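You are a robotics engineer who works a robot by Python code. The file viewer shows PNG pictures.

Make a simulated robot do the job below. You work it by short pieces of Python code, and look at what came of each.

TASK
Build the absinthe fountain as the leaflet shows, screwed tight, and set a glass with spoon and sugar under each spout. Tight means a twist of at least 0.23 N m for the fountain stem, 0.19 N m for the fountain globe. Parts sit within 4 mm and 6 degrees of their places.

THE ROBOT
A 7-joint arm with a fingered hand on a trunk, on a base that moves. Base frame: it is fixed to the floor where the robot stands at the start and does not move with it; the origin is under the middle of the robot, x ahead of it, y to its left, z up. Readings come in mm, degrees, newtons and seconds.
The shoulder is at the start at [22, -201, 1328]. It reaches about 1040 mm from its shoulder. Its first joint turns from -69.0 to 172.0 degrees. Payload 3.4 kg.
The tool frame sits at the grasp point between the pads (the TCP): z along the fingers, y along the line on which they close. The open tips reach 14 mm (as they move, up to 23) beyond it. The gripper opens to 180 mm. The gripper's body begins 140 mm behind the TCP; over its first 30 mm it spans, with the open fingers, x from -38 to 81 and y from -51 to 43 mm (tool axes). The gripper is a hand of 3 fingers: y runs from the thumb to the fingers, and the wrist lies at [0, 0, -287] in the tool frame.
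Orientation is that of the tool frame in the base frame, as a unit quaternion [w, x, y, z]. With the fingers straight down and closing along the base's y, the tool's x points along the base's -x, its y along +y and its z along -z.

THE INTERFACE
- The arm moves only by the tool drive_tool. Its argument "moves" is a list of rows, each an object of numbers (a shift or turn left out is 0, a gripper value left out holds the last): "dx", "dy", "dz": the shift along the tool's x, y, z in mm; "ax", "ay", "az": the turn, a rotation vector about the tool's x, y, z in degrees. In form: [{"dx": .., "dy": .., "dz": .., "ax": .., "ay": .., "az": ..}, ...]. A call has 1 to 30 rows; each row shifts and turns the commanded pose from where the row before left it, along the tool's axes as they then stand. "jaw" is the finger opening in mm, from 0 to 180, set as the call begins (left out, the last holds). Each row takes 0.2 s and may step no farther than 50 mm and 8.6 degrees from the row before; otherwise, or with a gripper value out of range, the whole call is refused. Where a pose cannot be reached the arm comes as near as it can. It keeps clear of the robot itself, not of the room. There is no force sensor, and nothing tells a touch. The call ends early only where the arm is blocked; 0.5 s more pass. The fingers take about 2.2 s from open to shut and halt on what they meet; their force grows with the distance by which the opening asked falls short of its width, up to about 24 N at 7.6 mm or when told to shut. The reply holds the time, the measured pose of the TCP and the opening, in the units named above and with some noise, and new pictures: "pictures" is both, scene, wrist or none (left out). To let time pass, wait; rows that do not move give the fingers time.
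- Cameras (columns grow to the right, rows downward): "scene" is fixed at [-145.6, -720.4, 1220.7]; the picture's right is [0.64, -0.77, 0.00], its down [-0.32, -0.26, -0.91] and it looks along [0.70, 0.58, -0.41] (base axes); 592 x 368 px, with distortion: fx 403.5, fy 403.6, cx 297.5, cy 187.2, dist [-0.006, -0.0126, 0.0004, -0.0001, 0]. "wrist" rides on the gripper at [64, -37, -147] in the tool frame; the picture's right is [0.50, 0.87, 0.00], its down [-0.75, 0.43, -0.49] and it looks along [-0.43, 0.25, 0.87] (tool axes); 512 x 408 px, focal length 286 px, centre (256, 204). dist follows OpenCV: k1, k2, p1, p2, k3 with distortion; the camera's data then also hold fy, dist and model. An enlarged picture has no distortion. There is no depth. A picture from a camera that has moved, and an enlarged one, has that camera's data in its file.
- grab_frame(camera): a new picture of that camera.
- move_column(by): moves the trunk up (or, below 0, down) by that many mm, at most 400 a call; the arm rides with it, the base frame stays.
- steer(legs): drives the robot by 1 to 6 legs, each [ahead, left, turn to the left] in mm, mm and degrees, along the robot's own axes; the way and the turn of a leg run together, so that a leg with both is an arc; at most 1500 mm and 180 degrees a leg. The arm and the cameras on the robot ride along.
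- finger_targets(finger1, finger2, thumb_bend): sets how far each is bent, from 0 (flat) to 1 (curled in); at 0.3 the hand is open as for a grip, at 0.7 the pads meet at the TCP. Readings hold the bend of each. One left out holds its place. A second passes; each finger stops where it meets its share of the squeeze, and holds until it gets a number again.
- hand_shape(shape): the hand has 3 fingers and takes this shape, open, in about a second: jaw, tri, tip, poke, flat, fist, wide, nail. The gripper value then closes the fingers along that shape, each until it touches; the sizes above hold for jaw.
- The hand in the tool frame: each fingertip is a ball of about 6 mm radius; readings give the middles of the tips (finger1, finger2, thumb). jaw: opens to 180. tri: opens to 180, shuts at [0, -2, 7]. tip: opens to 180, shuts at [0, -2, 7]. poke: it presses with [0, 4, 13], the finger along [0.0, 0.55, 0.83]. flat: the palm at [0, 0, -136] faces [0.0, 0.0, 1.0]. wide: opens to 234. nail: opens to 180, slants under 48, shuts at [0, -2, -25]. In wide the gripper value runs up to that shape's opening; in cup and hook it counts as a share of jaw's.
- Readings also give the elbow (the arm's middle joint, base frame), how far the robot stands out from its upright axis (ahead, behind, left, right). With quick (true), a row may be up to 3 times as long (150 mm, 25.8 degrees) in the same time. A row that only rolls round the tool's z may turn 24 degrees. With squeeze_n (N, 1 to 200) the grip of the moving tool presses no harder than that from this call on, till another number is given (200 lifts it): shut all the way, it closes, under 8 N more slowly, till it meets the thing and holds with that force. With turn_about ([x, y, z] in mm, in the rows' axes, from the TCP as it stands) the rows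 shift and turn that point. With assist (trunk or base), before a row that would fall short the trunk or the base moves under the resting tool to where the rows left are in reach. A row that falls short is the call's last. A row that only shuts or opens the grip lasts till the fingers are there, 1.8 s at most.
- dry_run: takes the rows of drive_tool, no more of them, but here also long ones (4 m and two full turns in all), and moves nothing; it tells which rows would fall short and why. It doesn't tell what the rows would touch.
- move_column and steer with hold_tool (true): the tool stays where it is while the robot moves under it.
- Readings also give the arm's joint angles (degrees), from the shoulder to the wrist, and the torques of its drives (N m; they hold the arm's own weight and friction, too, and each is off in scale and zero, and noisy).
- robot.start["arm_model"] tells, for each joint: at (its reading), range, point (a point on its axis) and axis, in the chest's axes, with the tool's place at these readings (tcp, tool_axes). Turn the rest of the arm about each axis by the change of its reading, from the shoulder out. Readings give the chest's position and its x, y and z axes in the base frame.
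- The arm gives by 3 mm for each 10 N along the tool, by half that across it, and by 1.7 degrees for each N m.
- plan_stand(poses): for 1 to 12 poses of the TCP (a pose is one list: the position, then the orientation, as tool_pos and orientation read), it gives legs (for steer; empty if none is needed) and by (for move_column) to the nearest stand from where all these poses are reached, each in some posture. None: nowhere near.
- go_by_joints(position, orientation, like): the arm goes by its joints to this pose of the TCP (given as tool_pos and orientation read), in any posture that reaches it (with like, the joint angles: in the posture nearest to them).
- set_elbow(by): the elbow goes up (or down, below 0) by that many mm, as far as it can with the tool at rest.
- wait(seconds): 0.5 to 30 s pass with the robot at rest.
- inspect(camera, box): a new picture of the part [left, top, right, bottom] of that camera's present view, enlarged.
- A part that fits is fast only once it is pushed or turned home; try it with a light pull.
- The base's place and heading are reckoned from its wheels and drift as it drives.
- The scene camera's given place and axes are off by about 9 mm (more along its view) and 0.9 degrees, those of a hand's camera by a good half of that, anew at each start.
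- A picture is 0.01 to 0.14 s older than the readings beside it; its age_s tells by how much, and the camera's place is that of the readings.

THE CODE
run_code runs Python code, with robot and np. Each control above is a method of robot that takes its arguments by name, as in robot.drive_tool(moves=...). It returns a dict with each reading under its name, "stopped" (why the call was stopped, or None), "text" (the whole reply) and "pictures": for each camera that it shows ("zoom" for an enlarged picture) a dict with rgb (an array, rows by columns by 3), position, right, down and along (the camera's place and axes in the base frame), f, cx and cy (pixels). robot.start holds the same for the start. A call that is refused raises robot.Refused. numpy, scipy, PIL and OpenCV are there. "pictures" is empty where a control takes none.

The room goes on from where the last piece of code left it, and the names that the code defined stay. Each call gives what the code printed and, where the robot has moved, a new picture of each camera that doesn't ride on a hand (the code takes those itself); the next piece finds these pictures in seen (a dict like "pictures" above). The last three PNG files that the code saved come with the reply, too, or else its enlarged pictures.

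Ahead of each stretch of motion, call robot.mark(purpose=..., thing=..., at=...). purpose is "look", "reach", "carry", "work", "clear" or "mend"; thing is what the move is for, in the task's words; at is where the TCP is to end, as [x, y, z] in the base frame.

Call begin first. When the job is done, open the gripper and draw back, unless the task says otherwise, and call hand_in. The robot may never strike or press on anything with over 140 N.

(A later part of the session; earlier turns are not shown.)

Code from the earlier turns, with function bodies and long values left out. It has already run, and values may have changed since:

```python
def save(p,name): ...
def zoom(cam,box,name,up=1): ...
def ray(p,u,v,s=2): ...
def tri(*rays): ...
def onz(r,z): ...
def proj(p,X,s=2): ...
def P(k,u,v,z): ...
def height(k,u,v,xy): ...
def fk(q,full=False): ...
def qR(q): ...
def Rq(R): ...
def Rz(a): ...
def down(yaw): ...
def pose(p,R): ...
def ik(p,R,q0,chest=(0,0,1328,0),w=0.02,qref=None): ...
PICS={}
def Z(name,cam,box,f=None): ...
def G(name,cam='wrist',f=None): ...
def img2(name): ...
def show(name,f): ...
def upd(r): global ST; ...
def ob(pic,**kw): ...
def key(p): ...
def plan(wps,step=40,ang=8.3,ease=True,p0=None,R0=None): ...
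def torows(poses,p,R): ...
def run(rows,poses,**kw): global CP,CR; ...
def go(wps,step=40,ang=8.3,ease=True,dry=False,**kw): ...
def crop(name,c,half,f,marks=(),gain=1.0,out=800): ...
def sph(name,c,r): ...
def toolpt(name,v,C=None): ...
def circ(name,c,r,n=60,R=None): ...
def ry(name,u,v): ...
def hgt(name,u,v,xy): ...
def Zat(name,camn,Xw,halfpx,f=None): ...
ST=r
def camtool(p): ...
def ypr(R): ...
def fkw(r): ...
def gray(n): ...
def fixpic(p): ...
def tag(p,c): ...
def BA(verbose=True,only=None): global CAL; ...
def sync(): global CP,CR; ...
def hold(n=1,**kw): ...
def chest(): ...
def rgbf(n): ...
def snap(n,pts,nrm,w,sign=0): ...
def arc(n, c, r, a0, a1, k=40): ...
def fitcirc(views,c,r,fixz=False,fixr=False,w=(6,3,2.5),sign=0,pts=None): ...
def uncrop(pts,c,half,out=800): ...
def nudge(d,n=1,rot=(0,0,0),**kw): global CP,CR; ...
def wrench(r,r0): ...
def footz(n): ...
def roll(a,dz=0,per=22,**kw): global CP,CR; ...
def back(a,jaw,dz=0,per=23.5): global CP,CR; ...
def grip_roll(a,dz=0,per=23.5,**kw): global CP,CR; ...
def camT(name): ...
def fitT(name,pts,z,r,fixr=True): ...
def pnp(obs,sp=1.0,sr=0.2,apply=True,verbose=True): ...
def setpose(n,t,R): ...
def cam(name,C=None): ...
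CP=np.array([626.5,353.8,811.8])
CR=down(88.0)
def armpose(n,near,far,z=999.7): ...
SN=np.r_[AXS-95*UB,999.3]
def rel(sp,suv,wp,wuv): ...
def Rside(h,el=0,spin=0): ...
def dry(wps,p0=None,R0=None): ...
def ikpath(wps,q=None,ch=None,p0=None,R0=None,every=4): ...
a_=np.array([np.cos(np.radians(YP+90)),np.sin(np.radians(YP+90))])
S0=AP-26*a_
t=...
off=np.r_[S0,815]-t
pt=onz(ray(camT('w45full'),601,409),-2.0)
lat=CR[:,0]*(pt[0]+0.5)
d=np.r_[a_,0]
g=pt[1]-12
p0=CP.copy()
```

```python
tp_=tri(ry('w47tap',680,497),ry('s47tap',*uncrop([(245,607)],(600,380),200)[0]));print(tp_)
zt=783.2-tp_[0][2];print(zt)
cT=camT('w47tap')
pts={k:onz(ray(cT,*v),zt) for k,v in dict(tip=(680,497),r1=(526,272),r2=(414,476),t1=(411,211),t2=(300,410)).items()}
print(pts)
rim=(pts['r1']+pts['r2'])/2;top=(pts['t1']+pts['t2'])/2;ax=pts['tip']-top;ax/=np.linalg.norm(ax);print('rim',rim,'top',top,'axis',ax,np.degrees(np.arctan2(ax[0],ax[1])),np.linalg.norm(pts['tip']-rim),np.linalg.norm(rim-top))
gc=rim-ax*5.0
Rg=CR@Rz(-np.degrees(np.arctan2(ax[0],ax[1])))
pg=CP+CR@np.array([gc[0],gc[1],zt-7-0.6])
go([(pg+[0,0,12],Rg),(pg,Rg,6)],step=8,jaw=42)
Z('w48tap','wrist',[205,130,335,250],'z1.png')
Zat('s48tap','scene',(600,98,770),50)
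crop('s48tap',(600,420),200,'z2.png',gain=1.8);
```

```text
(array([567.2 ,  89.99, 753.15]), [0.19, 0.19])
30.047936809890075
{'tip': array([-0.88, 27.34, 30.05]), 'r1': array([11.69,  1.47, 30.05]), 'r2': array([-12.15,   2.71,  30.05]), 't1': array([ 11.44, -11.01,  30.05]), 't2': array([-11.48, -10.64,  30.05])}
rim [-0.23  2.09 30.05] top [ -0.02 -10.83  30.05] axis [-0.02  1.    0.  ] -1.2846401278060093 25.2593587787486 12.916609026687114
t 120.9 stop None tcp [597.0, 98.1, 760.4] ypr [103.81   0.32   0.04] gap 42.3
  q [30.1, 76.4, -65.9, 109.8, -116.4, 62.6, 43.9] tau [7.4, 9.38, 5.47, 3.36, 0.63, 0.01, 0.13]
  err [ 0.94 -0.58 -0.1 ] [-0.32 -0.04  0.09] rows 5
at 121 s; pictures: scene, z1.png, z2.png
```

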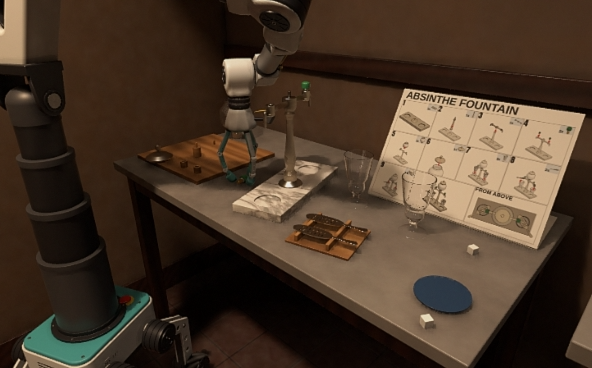

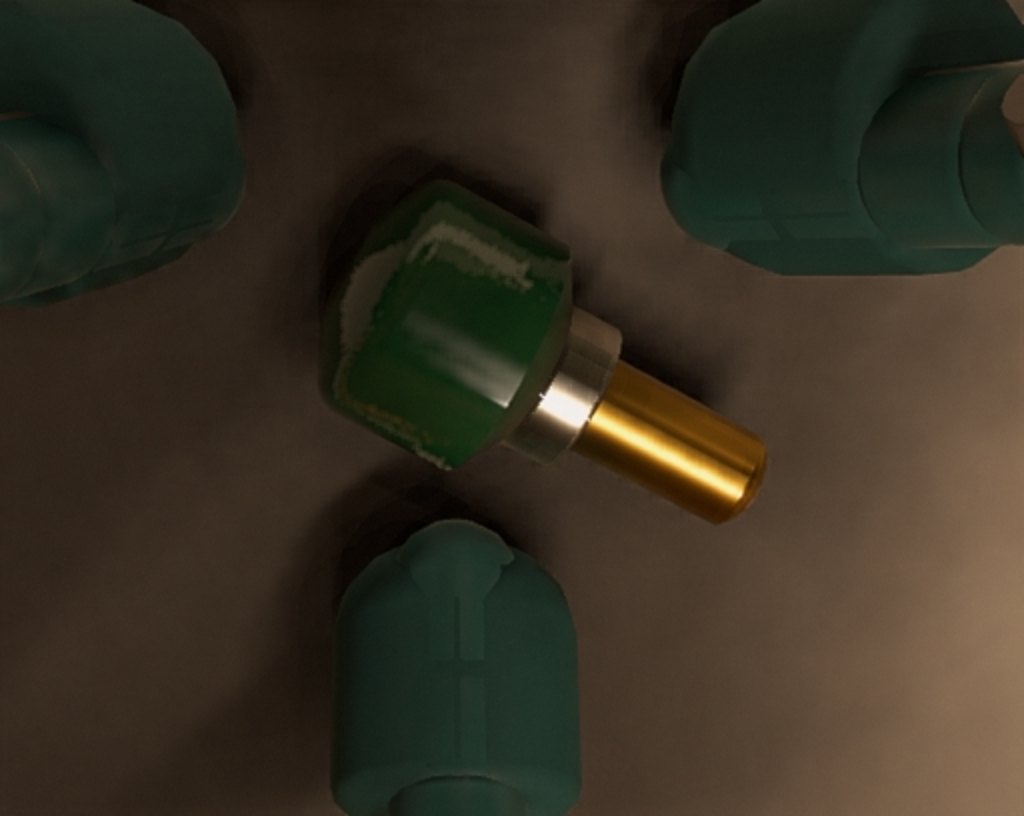

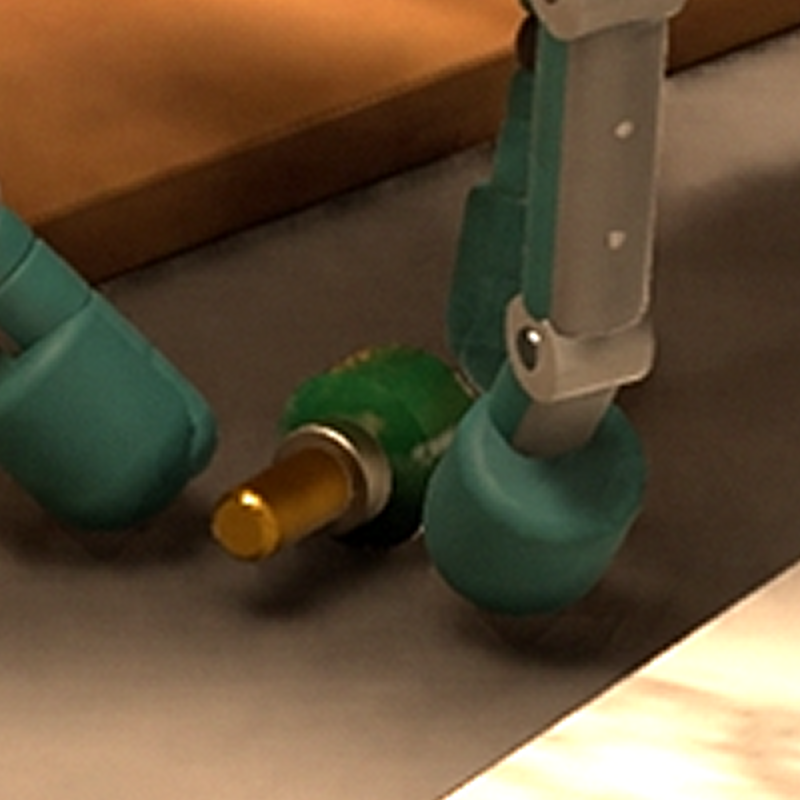

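```python
cT=camT('w48tap');zt=7.4
pts={k:onz(ray(cT,*v),zt) for k,v in dict(tip=(743,486),r1=(571,250),r2=(452,470),t1=(440,178),t2=(321,395)).items()}
rim=(pts['r1']+pts['r2'])/2;print(pts,rim)
if abs(rim[0])>1.2 or abs(rim[1]-5)>1.5:
    go([(CP+CR@np.array([rim[0],rim[1]-5,0]),CR)],step=3,jaw=34)
hold(1,jaw=0,squeeze_n=6)
Z('w49tap','wrist',[205,130,335,250],'z1.png')
Zat('s49tap','scene',(600,98,770),50)
crop('s49tap',(600,420),200,'z2.png',gain=1.8);
```

```text
{'tip': array([-1.01, 31.07,  7.4 ]), 'r1': array([10.91,  5.08,  7.4 ]), 'r2': array([-12.73,   6.98,   7.4 ]), 't1': array([10.98, -7.96,  7.4 ]), 't2': array([-11.91,  -7.04,   7.4 ])} [-0.91  6.03  7.4 ]
t 122.3 stop None tcp [597.1, 98.0, 760.7] ypr [103.81   0.32   0.04] gap 19.3
  q [30.1, 76.4, -65.9, 109.8, -116.4, 62.6, 44.0] tau [7.48, 9.16, 5.84, 3.17, 0.71, 0.01, 0.04]
  tips [[13.4, 9.1, 6.4], [-16.0, 8.2, 7.0], [-0.1, -14.2, 6.6]]
at 122 s; pictures: scene, z1.png, z2.png
```

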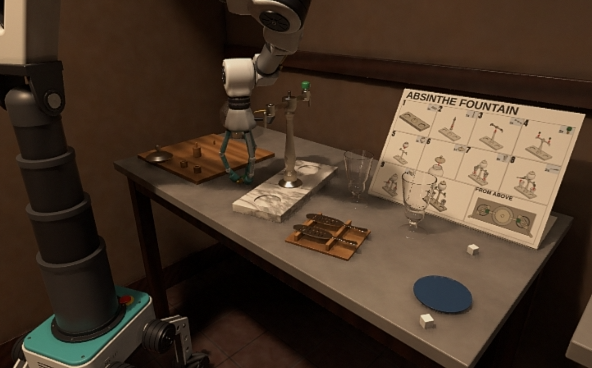

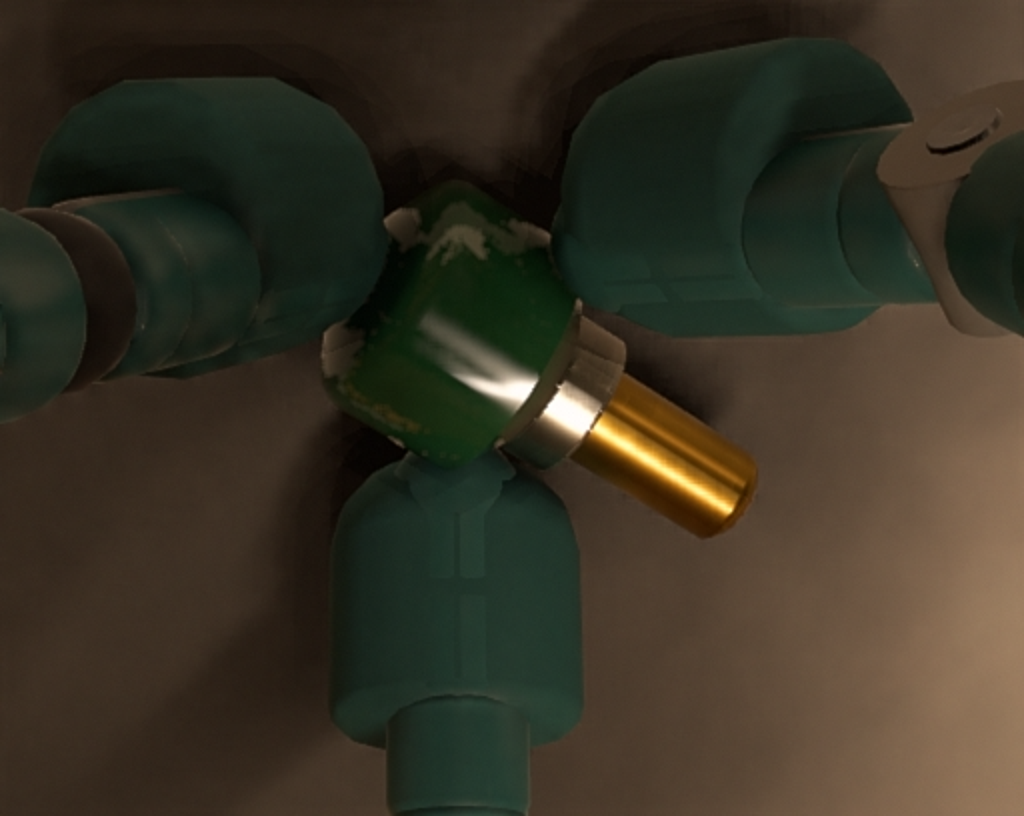

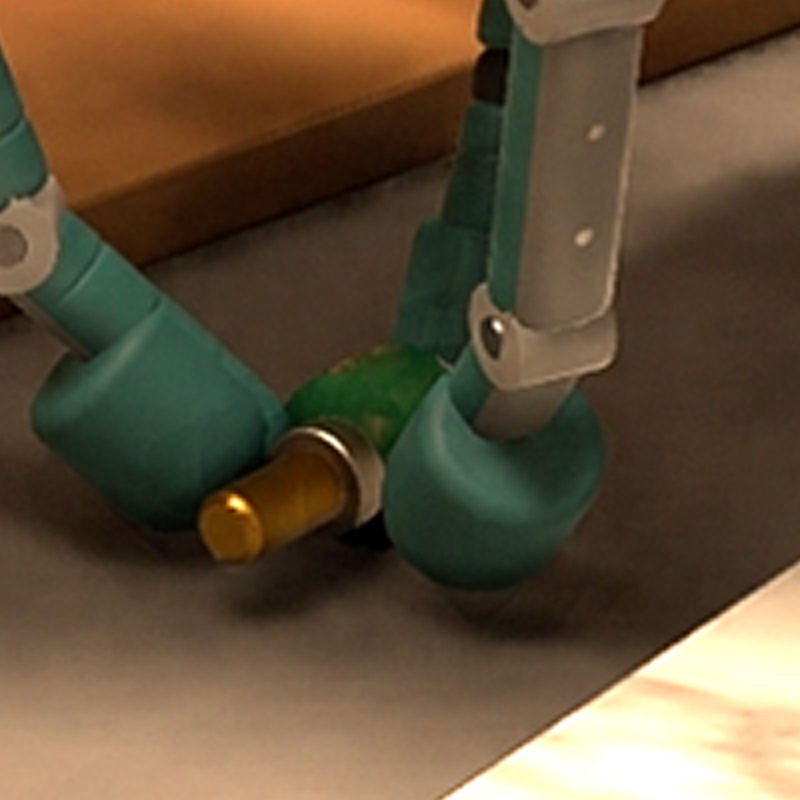

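```python
tipw=tri(ry('w49tap',733,503),ry('s49tap',*uncrop([(229,528)],(600,420),200)[0]));print(tipw)
cT=camT('w49tap');p=PICS['w49tap']
tipT=p['tR'].T@(tipw[0]-p['tp']);print(tipT)
tipT=onz(ray(cT,733,503),7.6);colT=onz(ray(cT,598,413),7.6);capT=onz(ray(cT,388,288),7.4);print(tipT,colT,capT)
axT=tipT-capT;axT/=np.linalg.norm(axT);spin=np.degrees(np.arctan2(axT[0],axT[1]));print(axT,spin)
H_=80
Rins=Rside(H_,0,spin);print(Rins@axT)
pin_at=lambda z:np.r_[SN[:2],z]-Rins@tipT
W=[((CP[0],CP[1],790),CR,12),((575,92,950),down(120),34),((538,-25,1080),Rside(H_,75,spin),34),((540,-72,1078),Rside(H_,38,spin),30),(pin_at(1040),Rins,25),(pin_at(1014),Rins,10)]
rows,poses=plan(W);print(len(rows))
print(robot.dry_run(moves=torows(poses[1::2]+[poses[-1]],CP,CR))['text'])
```

```text
(array([566.3 ,  92.93, 752.9 ]), [0.63, 0.63])
[-2.47 31.12  7.8 ]
[-3.03 31.37  7.6 ] [-1.3  15.54  7.6 ] [ 0.07 -6.88  7.4 ]
[-0.08  1.    0.01] -4.635223004872071
[ 0.    0.01 -1.  ]
27
every row is in reach
fingertips at the last pose, as now bent (base frame): [[564.0, -65.0, 1037.0], [535.0, -60.0, 1035.0], [549.0, -63.0, 1059.0]]
at 122 s; pictures: scene
```

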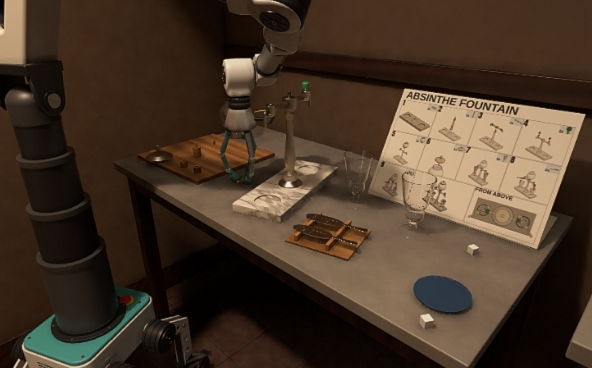

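```python
robot.mark(purpose='carry',thing='green tap',at=[float(x) for x in pin_at(985)])
W[-2]=(pin_at(1045),Rins,22);W[-1]=(pin_at(1018),Rins,9)
go(W,ang=7.5,squeeze_n=8)
print(ST['fingertips'],ST['elbow'])
G('w50full',f='z1.png');Z('w50tap','wrist',[215,140,375,280],'z2.png')
Zat('s50tap','scene',SN+[0,0,20],50,'z3.png')
```

```text
t 129.4 stop None tcp [547.8, -69.6, 1050.0] ypr [169.77   4.73 -89.85] gap 20.8
  q [109.8, 125.2, -145.0, 79.5, -10.8, 95.5, -135.0] tau [-3.57, -5.7, 5.85, 1.36, 0.72, 0.76, 0.06]
  err [ 0.37 -0.87  0.49] [-0.16 -0.07 -0.24] rows 29
[[13.2, 6.6, 7.1], [-15.4, 8.5, 6.3], [0.6, -12.1, 6.0]] [204.1, -223.6, 1234.2]
at 129 s; pictures: scene, z1.png, z2.png, z3.png
```

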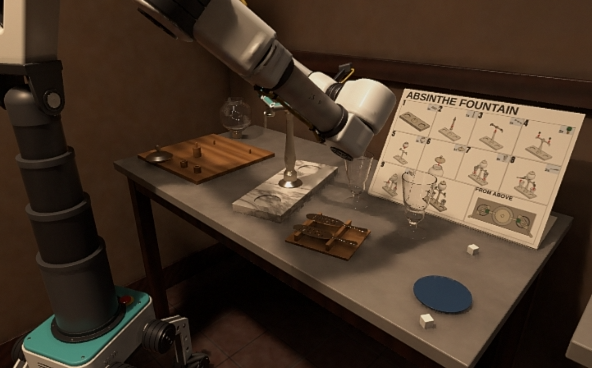

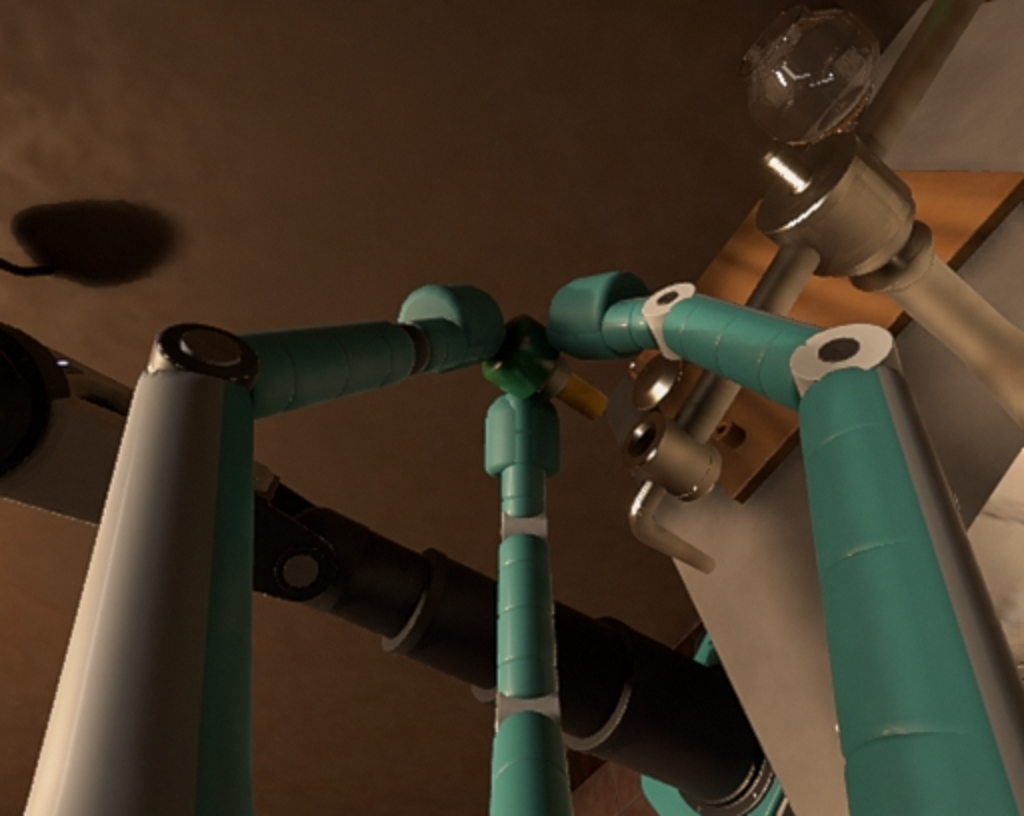

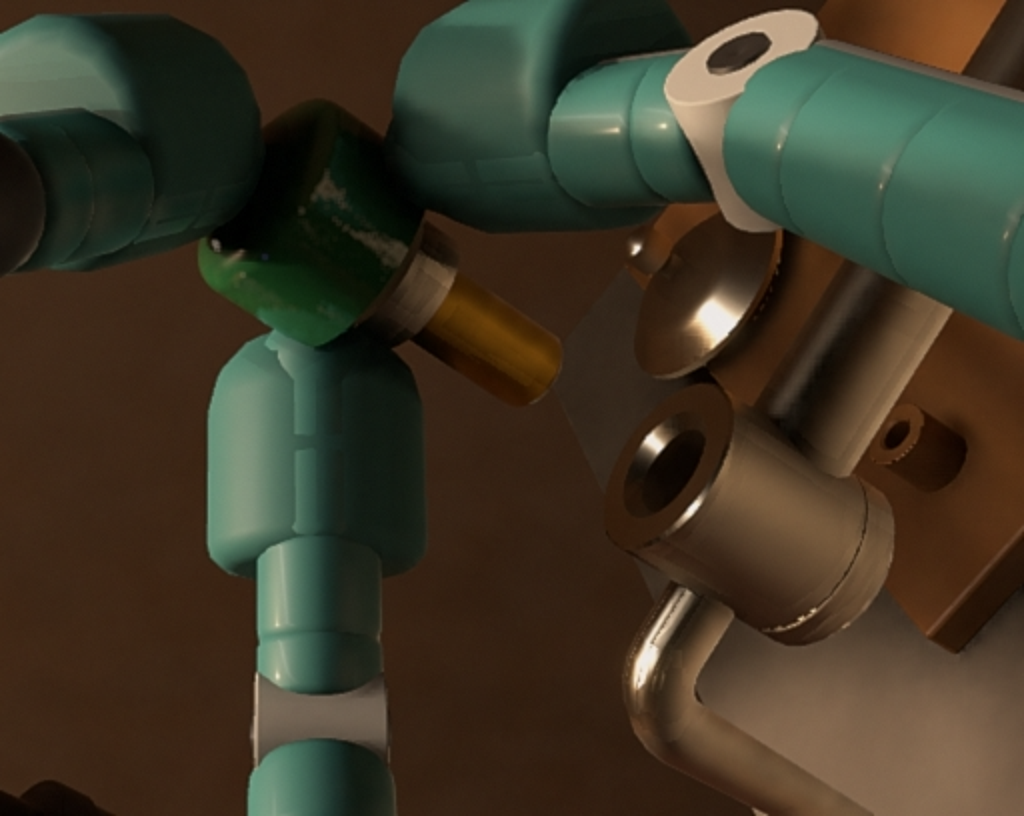

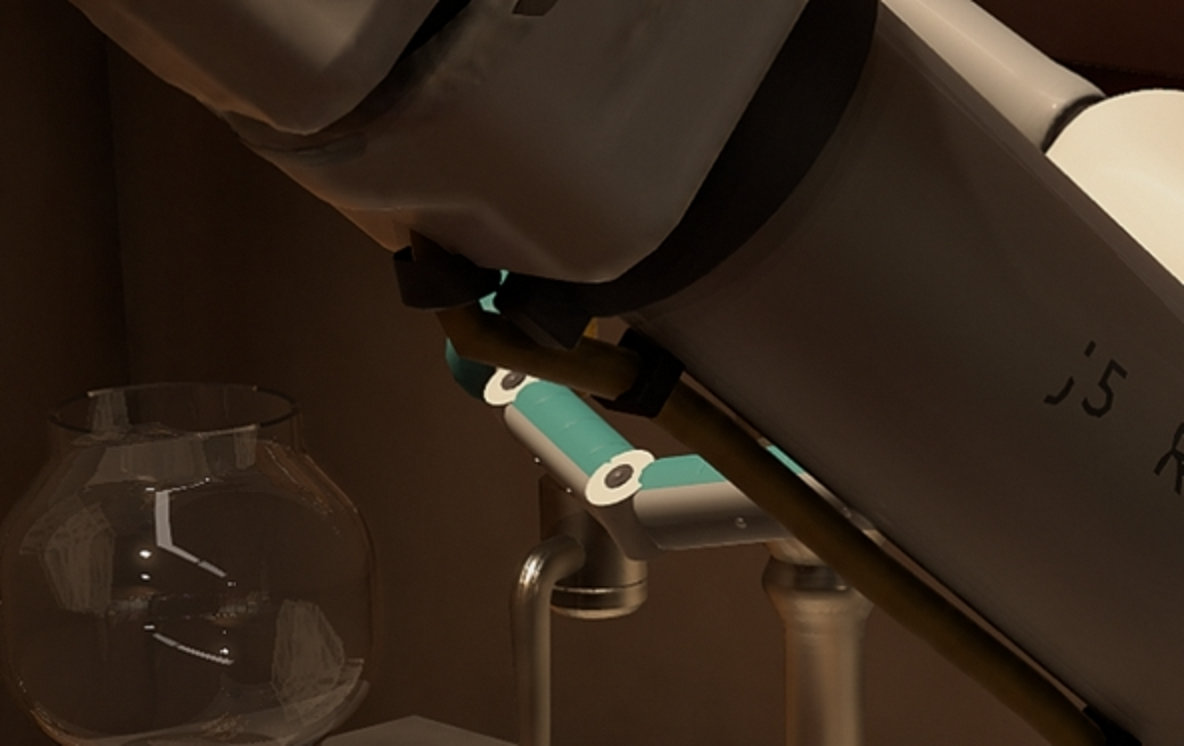

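```python
Z('w50hub','wrist',[360,50,470,150],'z1.png');Z('w50pin','wrist',[265,165,351,245],'z2.png')
```

```text
at 129 s; pictures: z1.png, z2.png
```

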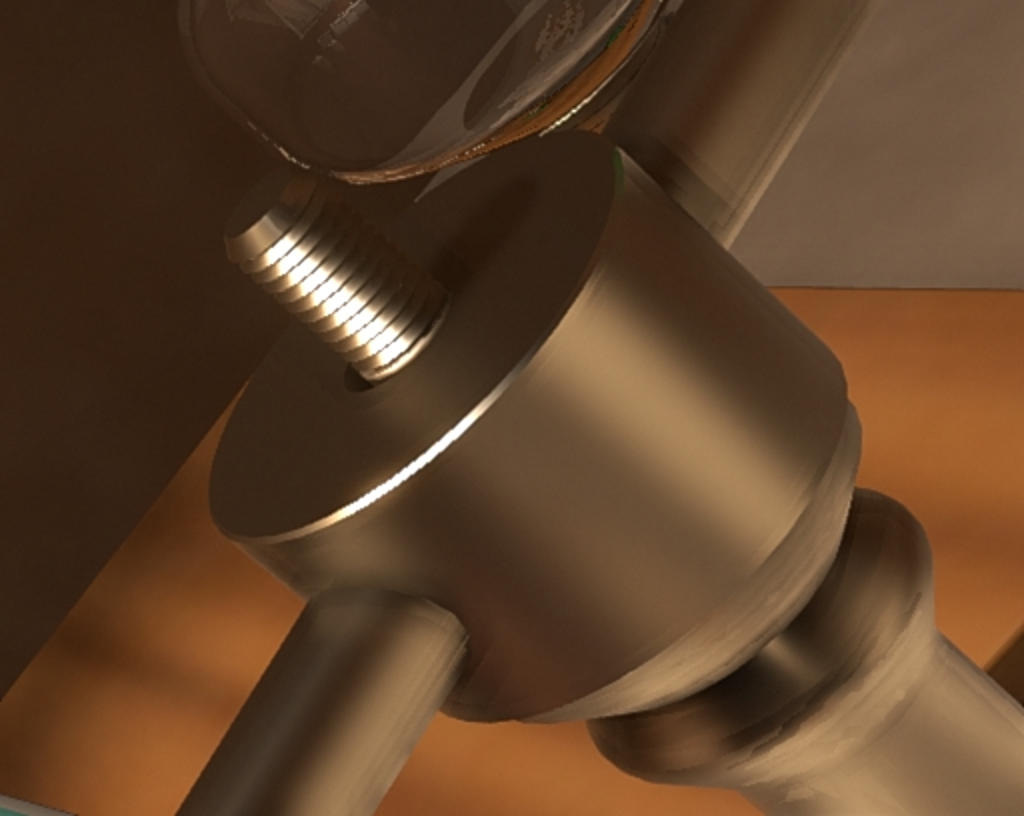

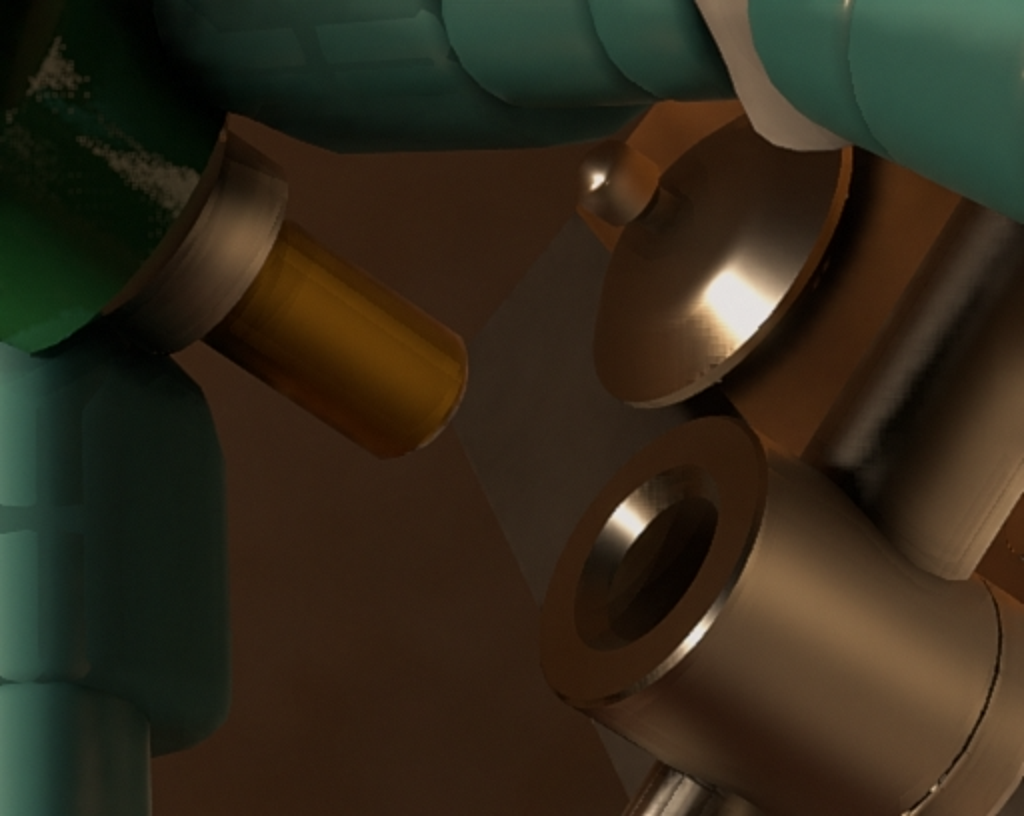

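```python
ap=armpose('s43tap',(166,607),(589,441));print(ap)
print(armpose('s42tap',(166,607),(589,441)))
SNa=np.r_[ap[0][0][:2],999.4]
t,R=pnp([('w50pin',SNa,(648,558)),('w50hub',(641.3,-41.9,999.4),(398,331)),('w50hub',(641.3,-41.9,1015.1),(262,206)),('w50tap','so1',(897,436)),('w50tap','tnr',(929,636))])
s_=fitcirc(None,SNa,10.5,fixz=False,fixr=True,w=(1,),pts=[('w50pin',np.array([(725,416),(766,470),(742,565),(680,660),(595,708),(542,660),(560,560),(625,470)]))])
cT=camT('w50pin')
tipT=onz(ray(cT,424,396),7.6);colT=onz(ray(cT,226,268),7.6);print(tipT,colT,np.linalg.norm(tipT-colT))
wid=np.linalg.norm(np.array([287,221])-np.array([205,341]));print('pin width',wid,wid*((colT-cT['position'])@cT['along'])/cT['f']/2)
tipW=t+R@tipT;axW=R@(tipT-colT);axW/=np.linalg.norm(axW);print(tipW,axW,SNa-tipW)
```

```text
[(array([548.39, -61.7 , 999.41]), np.float64(12.03)), (array([733.97, -20.98, 998.81]), np.float64(12.72))]
[(array([548.39, -61.7 , 999.41]), np.float64(12.03)), (array([733.97, -20.98, 998.81]), np.float64(12.72))]
pnp tool [ 549.26  -68.92 1047.75] [169.82   4.62 -90.02] d [ 1.65  1.92 -0.98  0.16  0.1   0.01] res [ 0.3 -1.6  1.1  0.4 -0.9  0.4 -0.1 -1.1 -0.1  0.8]
circle [547.72 -60.74 998.47] 10.5 rms 1.22 10
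[-3.91 29.6   7.6 ] [-2.42 14.31  7.6 ] 15.364480524231523
pin width 145.3409783921933 8.729723995500903
[ 549.11  -61.16 1017.93] [-0.02  0.   -1.  ] [ -0.73  -0.54 -18.53]
at 129 s; pictures: none, as the robot has not moved
```

```python
go([(CP+[-0.7,-0.3,-16],CR)],step=5)
R_free=ST
G('w51full');Z('w51pin','wrist',[255,155,341,235],'z2.png');Z('w51hub','wrist',[335,35,445,135],'z1.png')
Zat('s51tap','scene',SN+[0,0,20],50,'z3.png')
```

```text
t 130.8 stop None tcp [547.1, -70.2, 1033.3] ypr [169.77   4.73 -89.85] gap 21.5
  q [117.8, 128.5, -145.8, 76.3, -16.9, 97.6, -131.1] tau [-3.81, -7.77, 6.1, 1.25, 0.8, 0.86, -0.02]
  err [ 0.37 -1.17 -0.21] [-0.16 -0.07 -0.24] rows 5
at 131 s; pictures: scene, z2.png, z1.png, z3.png
```

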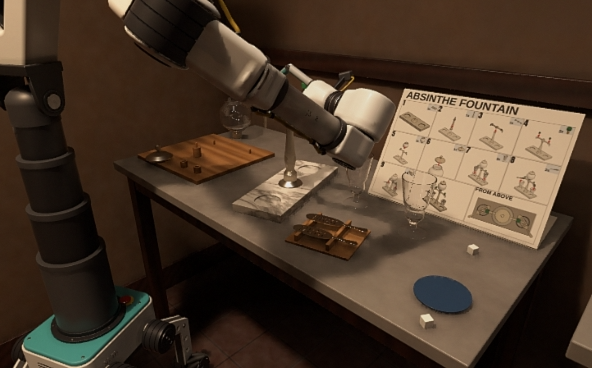

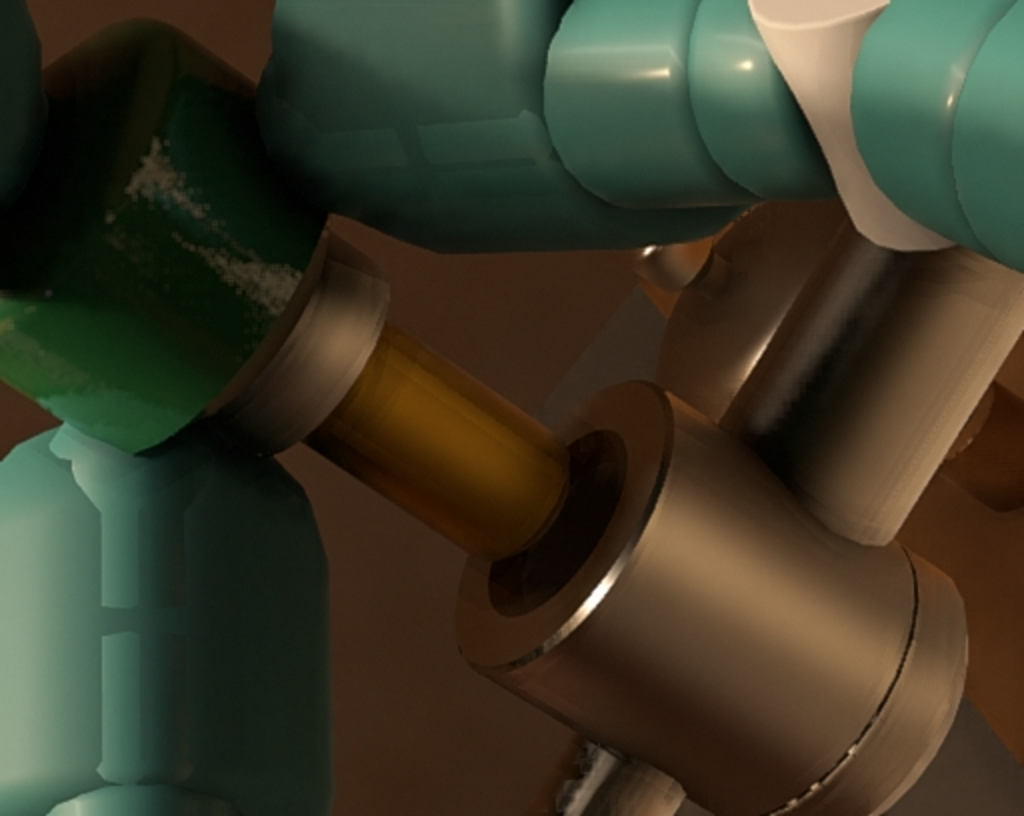

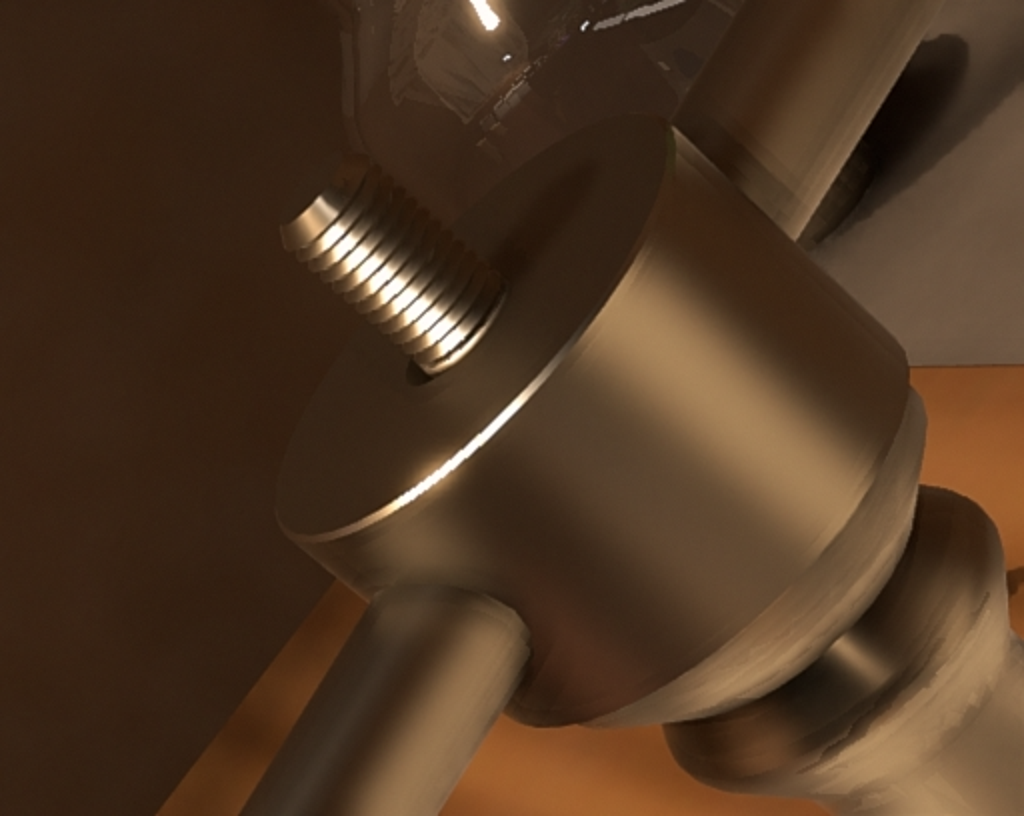

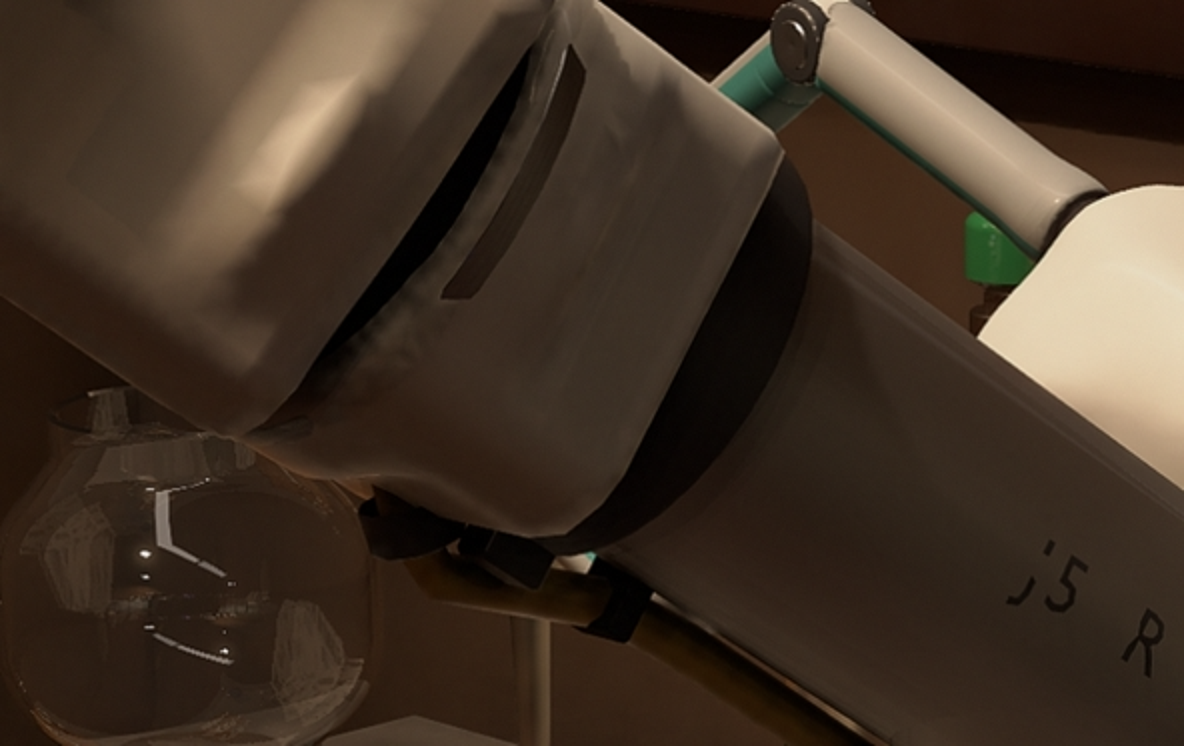

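```python
robot.mark(purpose='work',thing='green tap',at=[547,-69,1015])
go([(CP+[0,0,-9],CR)],step=3,ease=False)
print(wrench(ST,R_free),ST['fingertips'])
G('w52full');Z('w52pin','wrist',[255,155,341,235],'z2.png');Z('w52hub','wrist',[325,30,435,130],'z1.png')
```

```text
t 131.7 stop None tcp [547.7, -70.6, 1025.3] ypr [169.77   4.73 -89.85] gap 21.6
  q [122.0, 130.5, -145.8, 74.7, -20.4, 98.8, -129.0] tau [-3.76, -7.84, 6.04, 1.83, 0.73, 0.81, 0.04]
  err [ 0.97 -1.57  0.79] [-0.16 -0.07 -0.24] rows 3
(array([ 0.62, -2.25, -1.15,  0.3 , -0.11,  0.37]), array([-0.44, -1.46, -0.02])) [[13.6, 6.5, 6.6], [-14.9, 9.3, 5.8], [0.6, -12.1, 6.0]]
at 132 s; pictures: scene, z2.png, z1.png
```

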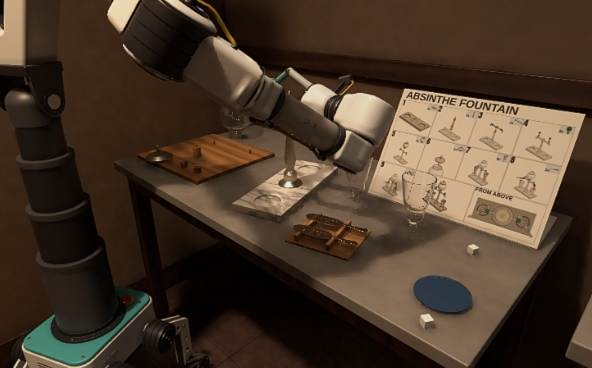

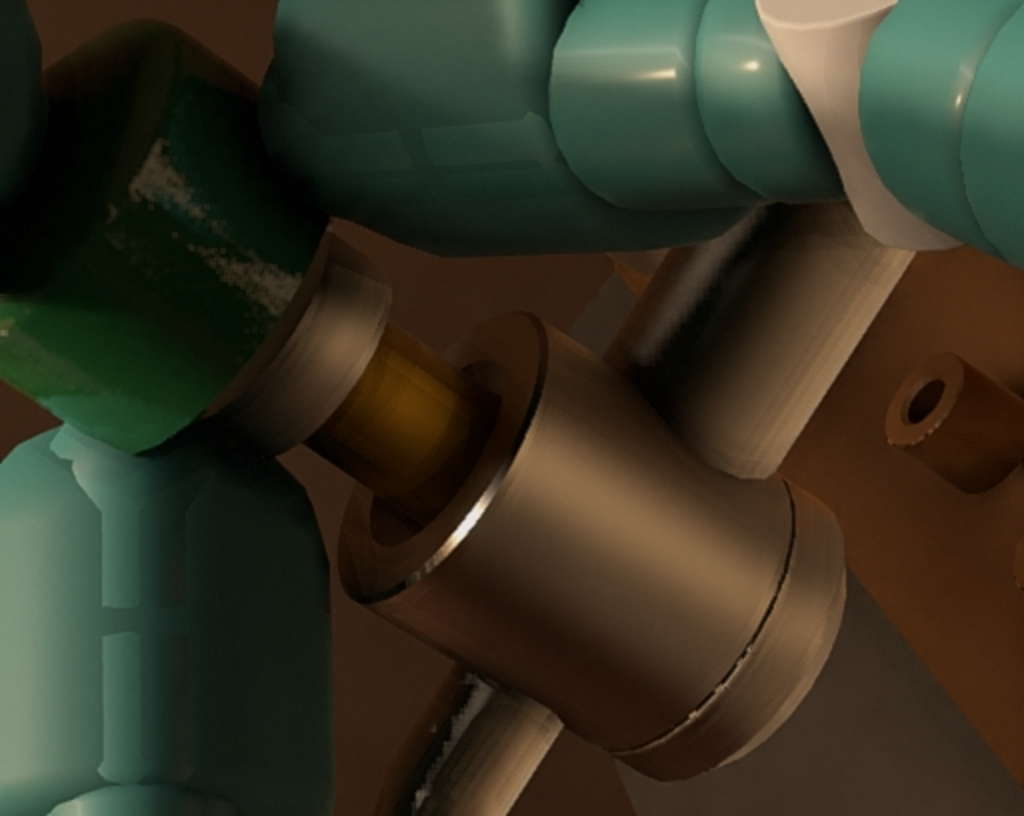

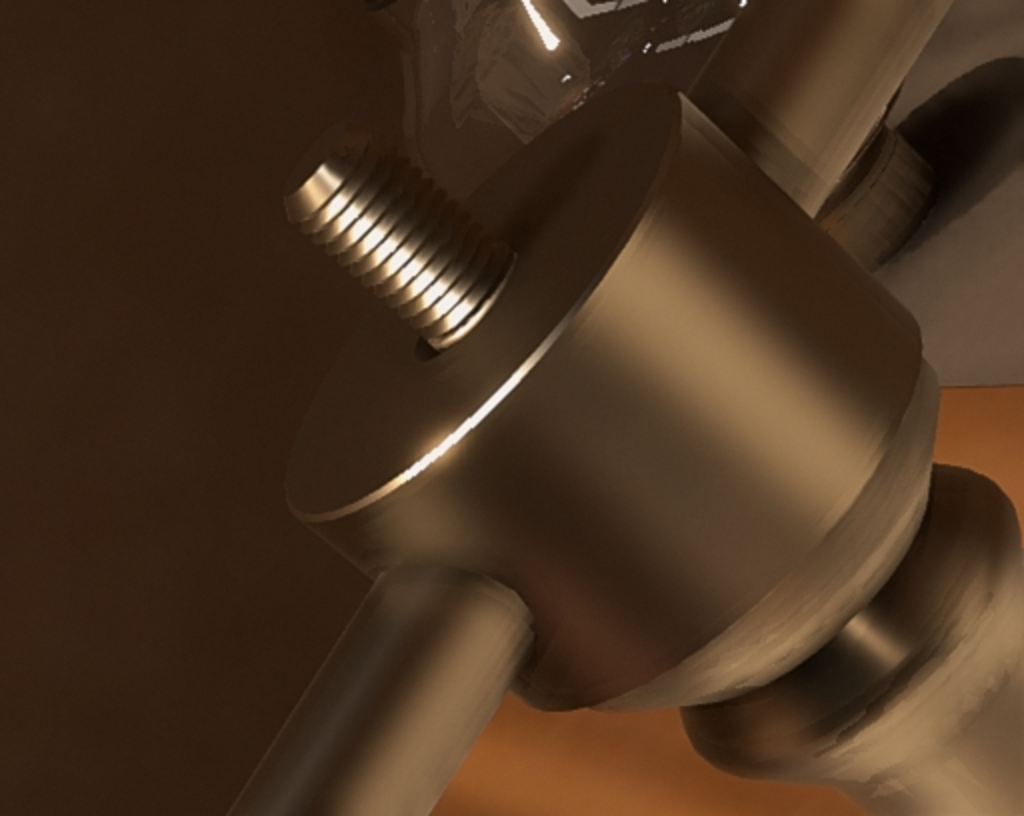

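```python
go([(CP+[0,0,-4.5],CR)],step=2.5,ease=False)
print(wrench(ST,R_free),ST['fingertips'])
Z('w53pin','wrist',[255,155,341,235],'z1.png')
robot.mark(purpose='clear',thing='green tap',at=[540,-110,1070])
hold(1,jaw=33)
G('w54full');Z('w54pin','wrist',[240,150,360,250],'z2.png')
```

```text
t 132.4 stop None tcp [548.0, -70.0, 1019.8] ypr [169.78   4.72 -89.93] gap 21.8
  q [124.7, 131.6, -146.0, 73.5, -22.6, 99.7, -128.0] tau [-3.94, -8.33, 6.29, 1.97, 0.69, 0.7, 0.04]
  err [ 1.27 -0.97 -0.21] [-0.08 -0.08 -0.23] rows 2
(array([ 0.57, -2.7 , -2.21,  0.68, -0.18,  0.45]), array([-0.91, -1.85,  0.08])) [[12.9, 7.4, 6.0], [-15.5, 8.6, 6.1], [0.6, -12.1, 6.0]]
t 134.0 stop None tcp [547.9, -70.0, 1019.7] ypr [169.77   4.73 -89.85] gap 32.4
  q [124.6, 131.6, -146.0, 73.5, -22.6, 99.7, -128.0] tau [-3.99, -8.79, 6.14, 2.24, 0.78, 0.71, 0.04]
  tips [[18.9, 10.3, 6.4], [-19.9, 10.5, 7.1], [-0.3, -21.8, 7.4]]
at 134 s; pictures: scene, z1.png, z2.png
```

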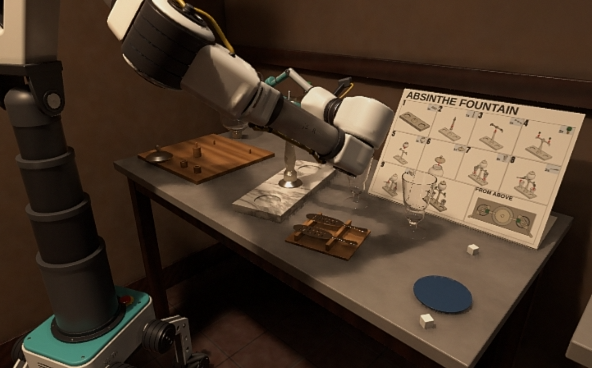

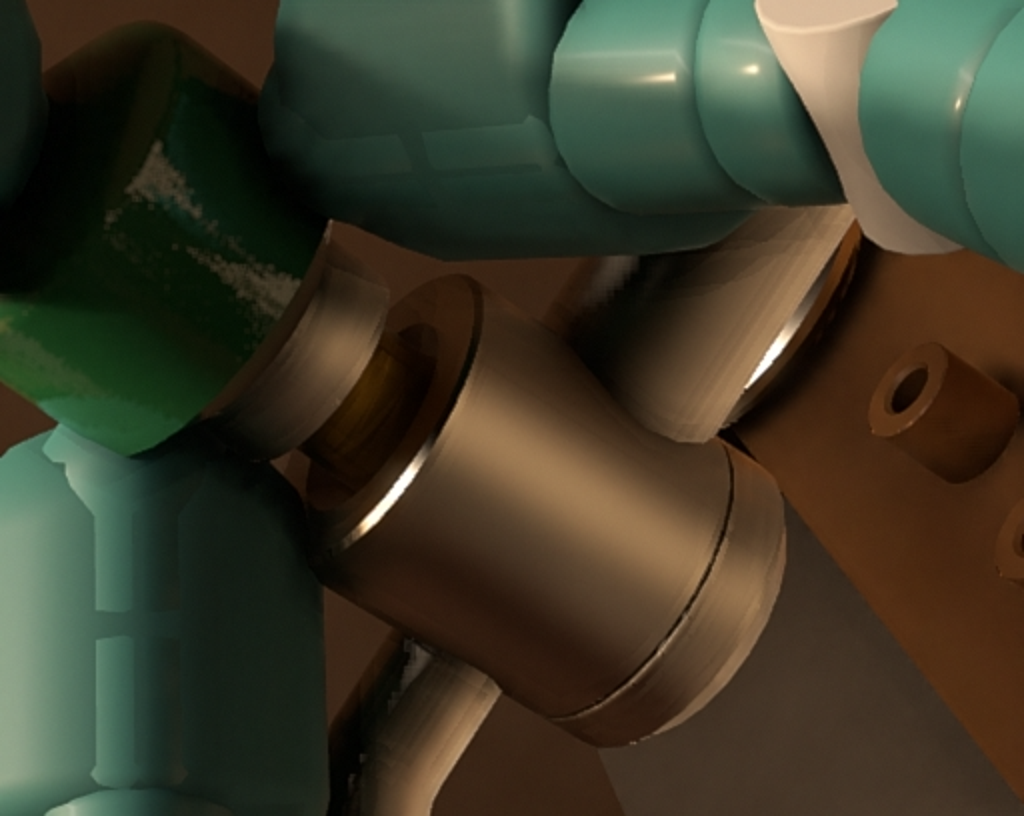

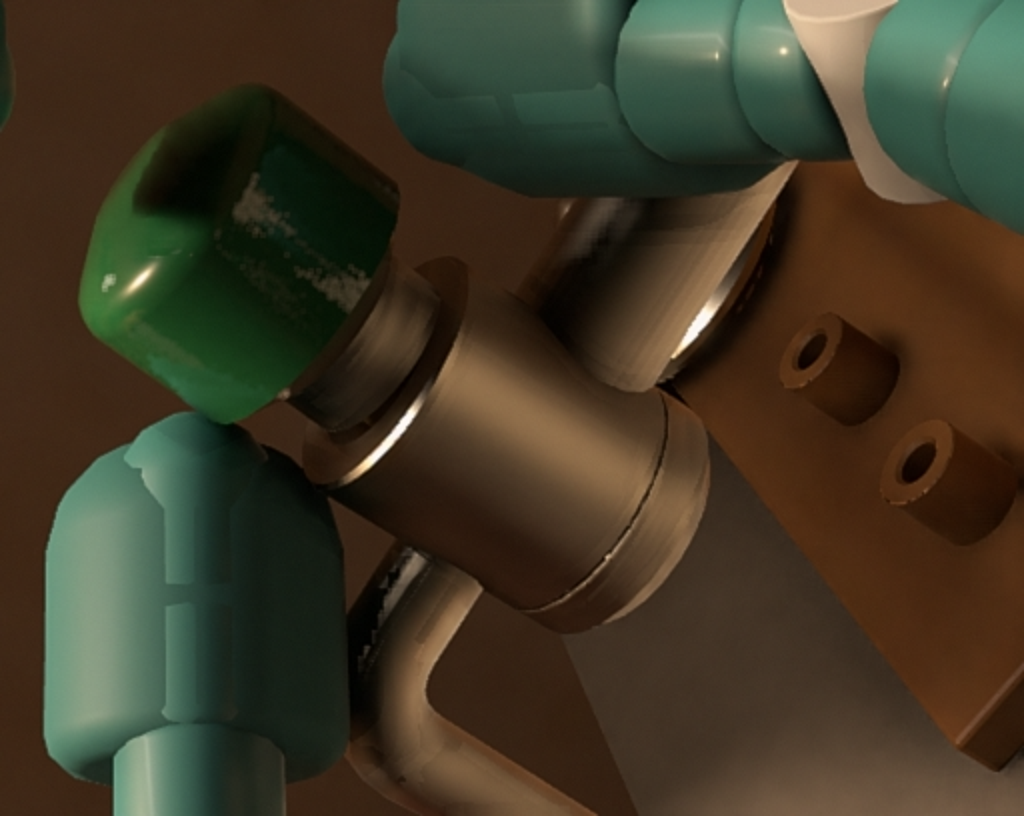

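```python
e_w28=np.array([(438,693),(470,630),(560,588),(640,578),(720,593),(776,650),(740,716),(660,757),(570,769),(480,748)])
e_w1=np.array([(425,700),(455,640),(540,597),(630,585),(710,603),(766,658),(730,724),(650,763),(560,773),(470,752)])
e_s=np.array([(51,416),(100,390),(180,383),(260,388),(301,405),(250,426),(170,434),(90,431)])
gr=fitcirc(None,[865,420,890],39,w=(1,),pts=[('w28globe',e_w28),('w1globe',e_w1),('s50tap',e_s)])
GL=gr[0]
for n,q,w in [('rim',(547,78),186),('neck low',(548,105),186),('eq',(556,225),283),('sock top',(566,372),84),('sock bot',(568,415),84)]:
    Xp,mm=hgt('s0tray2',*q,GL); print(n,Xp,round(w*mm,1))
crop('s0tray2',(556,240),220,'z1.png',[circ('s0tray2',[GL[0],GL[1],z],r,30) for z,r in [(GL[2],gr[1]),(826,60.5),(741,18)]],gain=2.2);
```

```text
circle [876.23 422.19 898.24] 38.38 rms 7.65 30
rim [873.41 424.69 894.12] 78.6
neck low [873.14 424.93 882.7 ] 78.9
eq [873.09 424.98 830.99] 121.7
sock top [873.08 424.98 765.6 ] 36.8
sock bot [872.77 425.25 746.05] 37.0
at 134 s; pictures: z1.png
```

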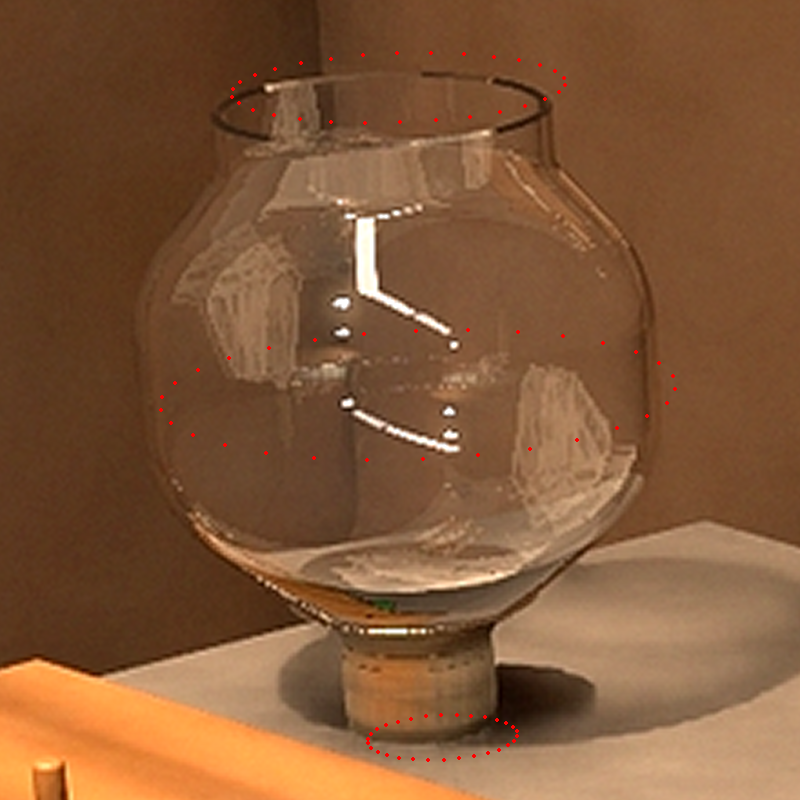

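```python
e_s0=uncrop([(213,118),(265,87),(380,72),(490,78),(552,103),(490,131),(380,142),(250,137)],(556,240),220)
for n,e in [('w28globe',e_w28),('w1globe',e_w1),('s50tap',e_s),('s0tray2',e_s0)]:
    print(n,end=' ');fitcirc(None,[872,425,893],39,w=(1,),pts=[(n,e)],fixz=True)
gr=fitcirc(None,[872,425,893],39,w=(1,1),pts=[('w28globe',e_w28),('w1globe',e_w1),('s0tray2',e_s0)])
print(onz(ry('s0tray2',*uncrop([(421,716)],(556,240),220)[0]),741))
crop('s50tap',(180,560),220,'z1.png',[circ('s50tap',gr[0],gr[1],30)],gain=2.2);
```

```text
w28globe circle [880.76 431.23 893.  ] 38.92 rms 0.85 12
w1globe circle [882.18 432.59 893.  ] 39.08 rms 0.86 12
s50tap circle [876.45 428.29 893.  ] 38.96 rms 0.73 10
s0tray2 circle [875.41 427.46 893.  ] 39.2 rms 0.54 10
circle [883.73 436.67 890.34] 39.31 rms 1.82 30
[884.76 438.99 741.  ]
at 134 s; pictures: z1.png
```

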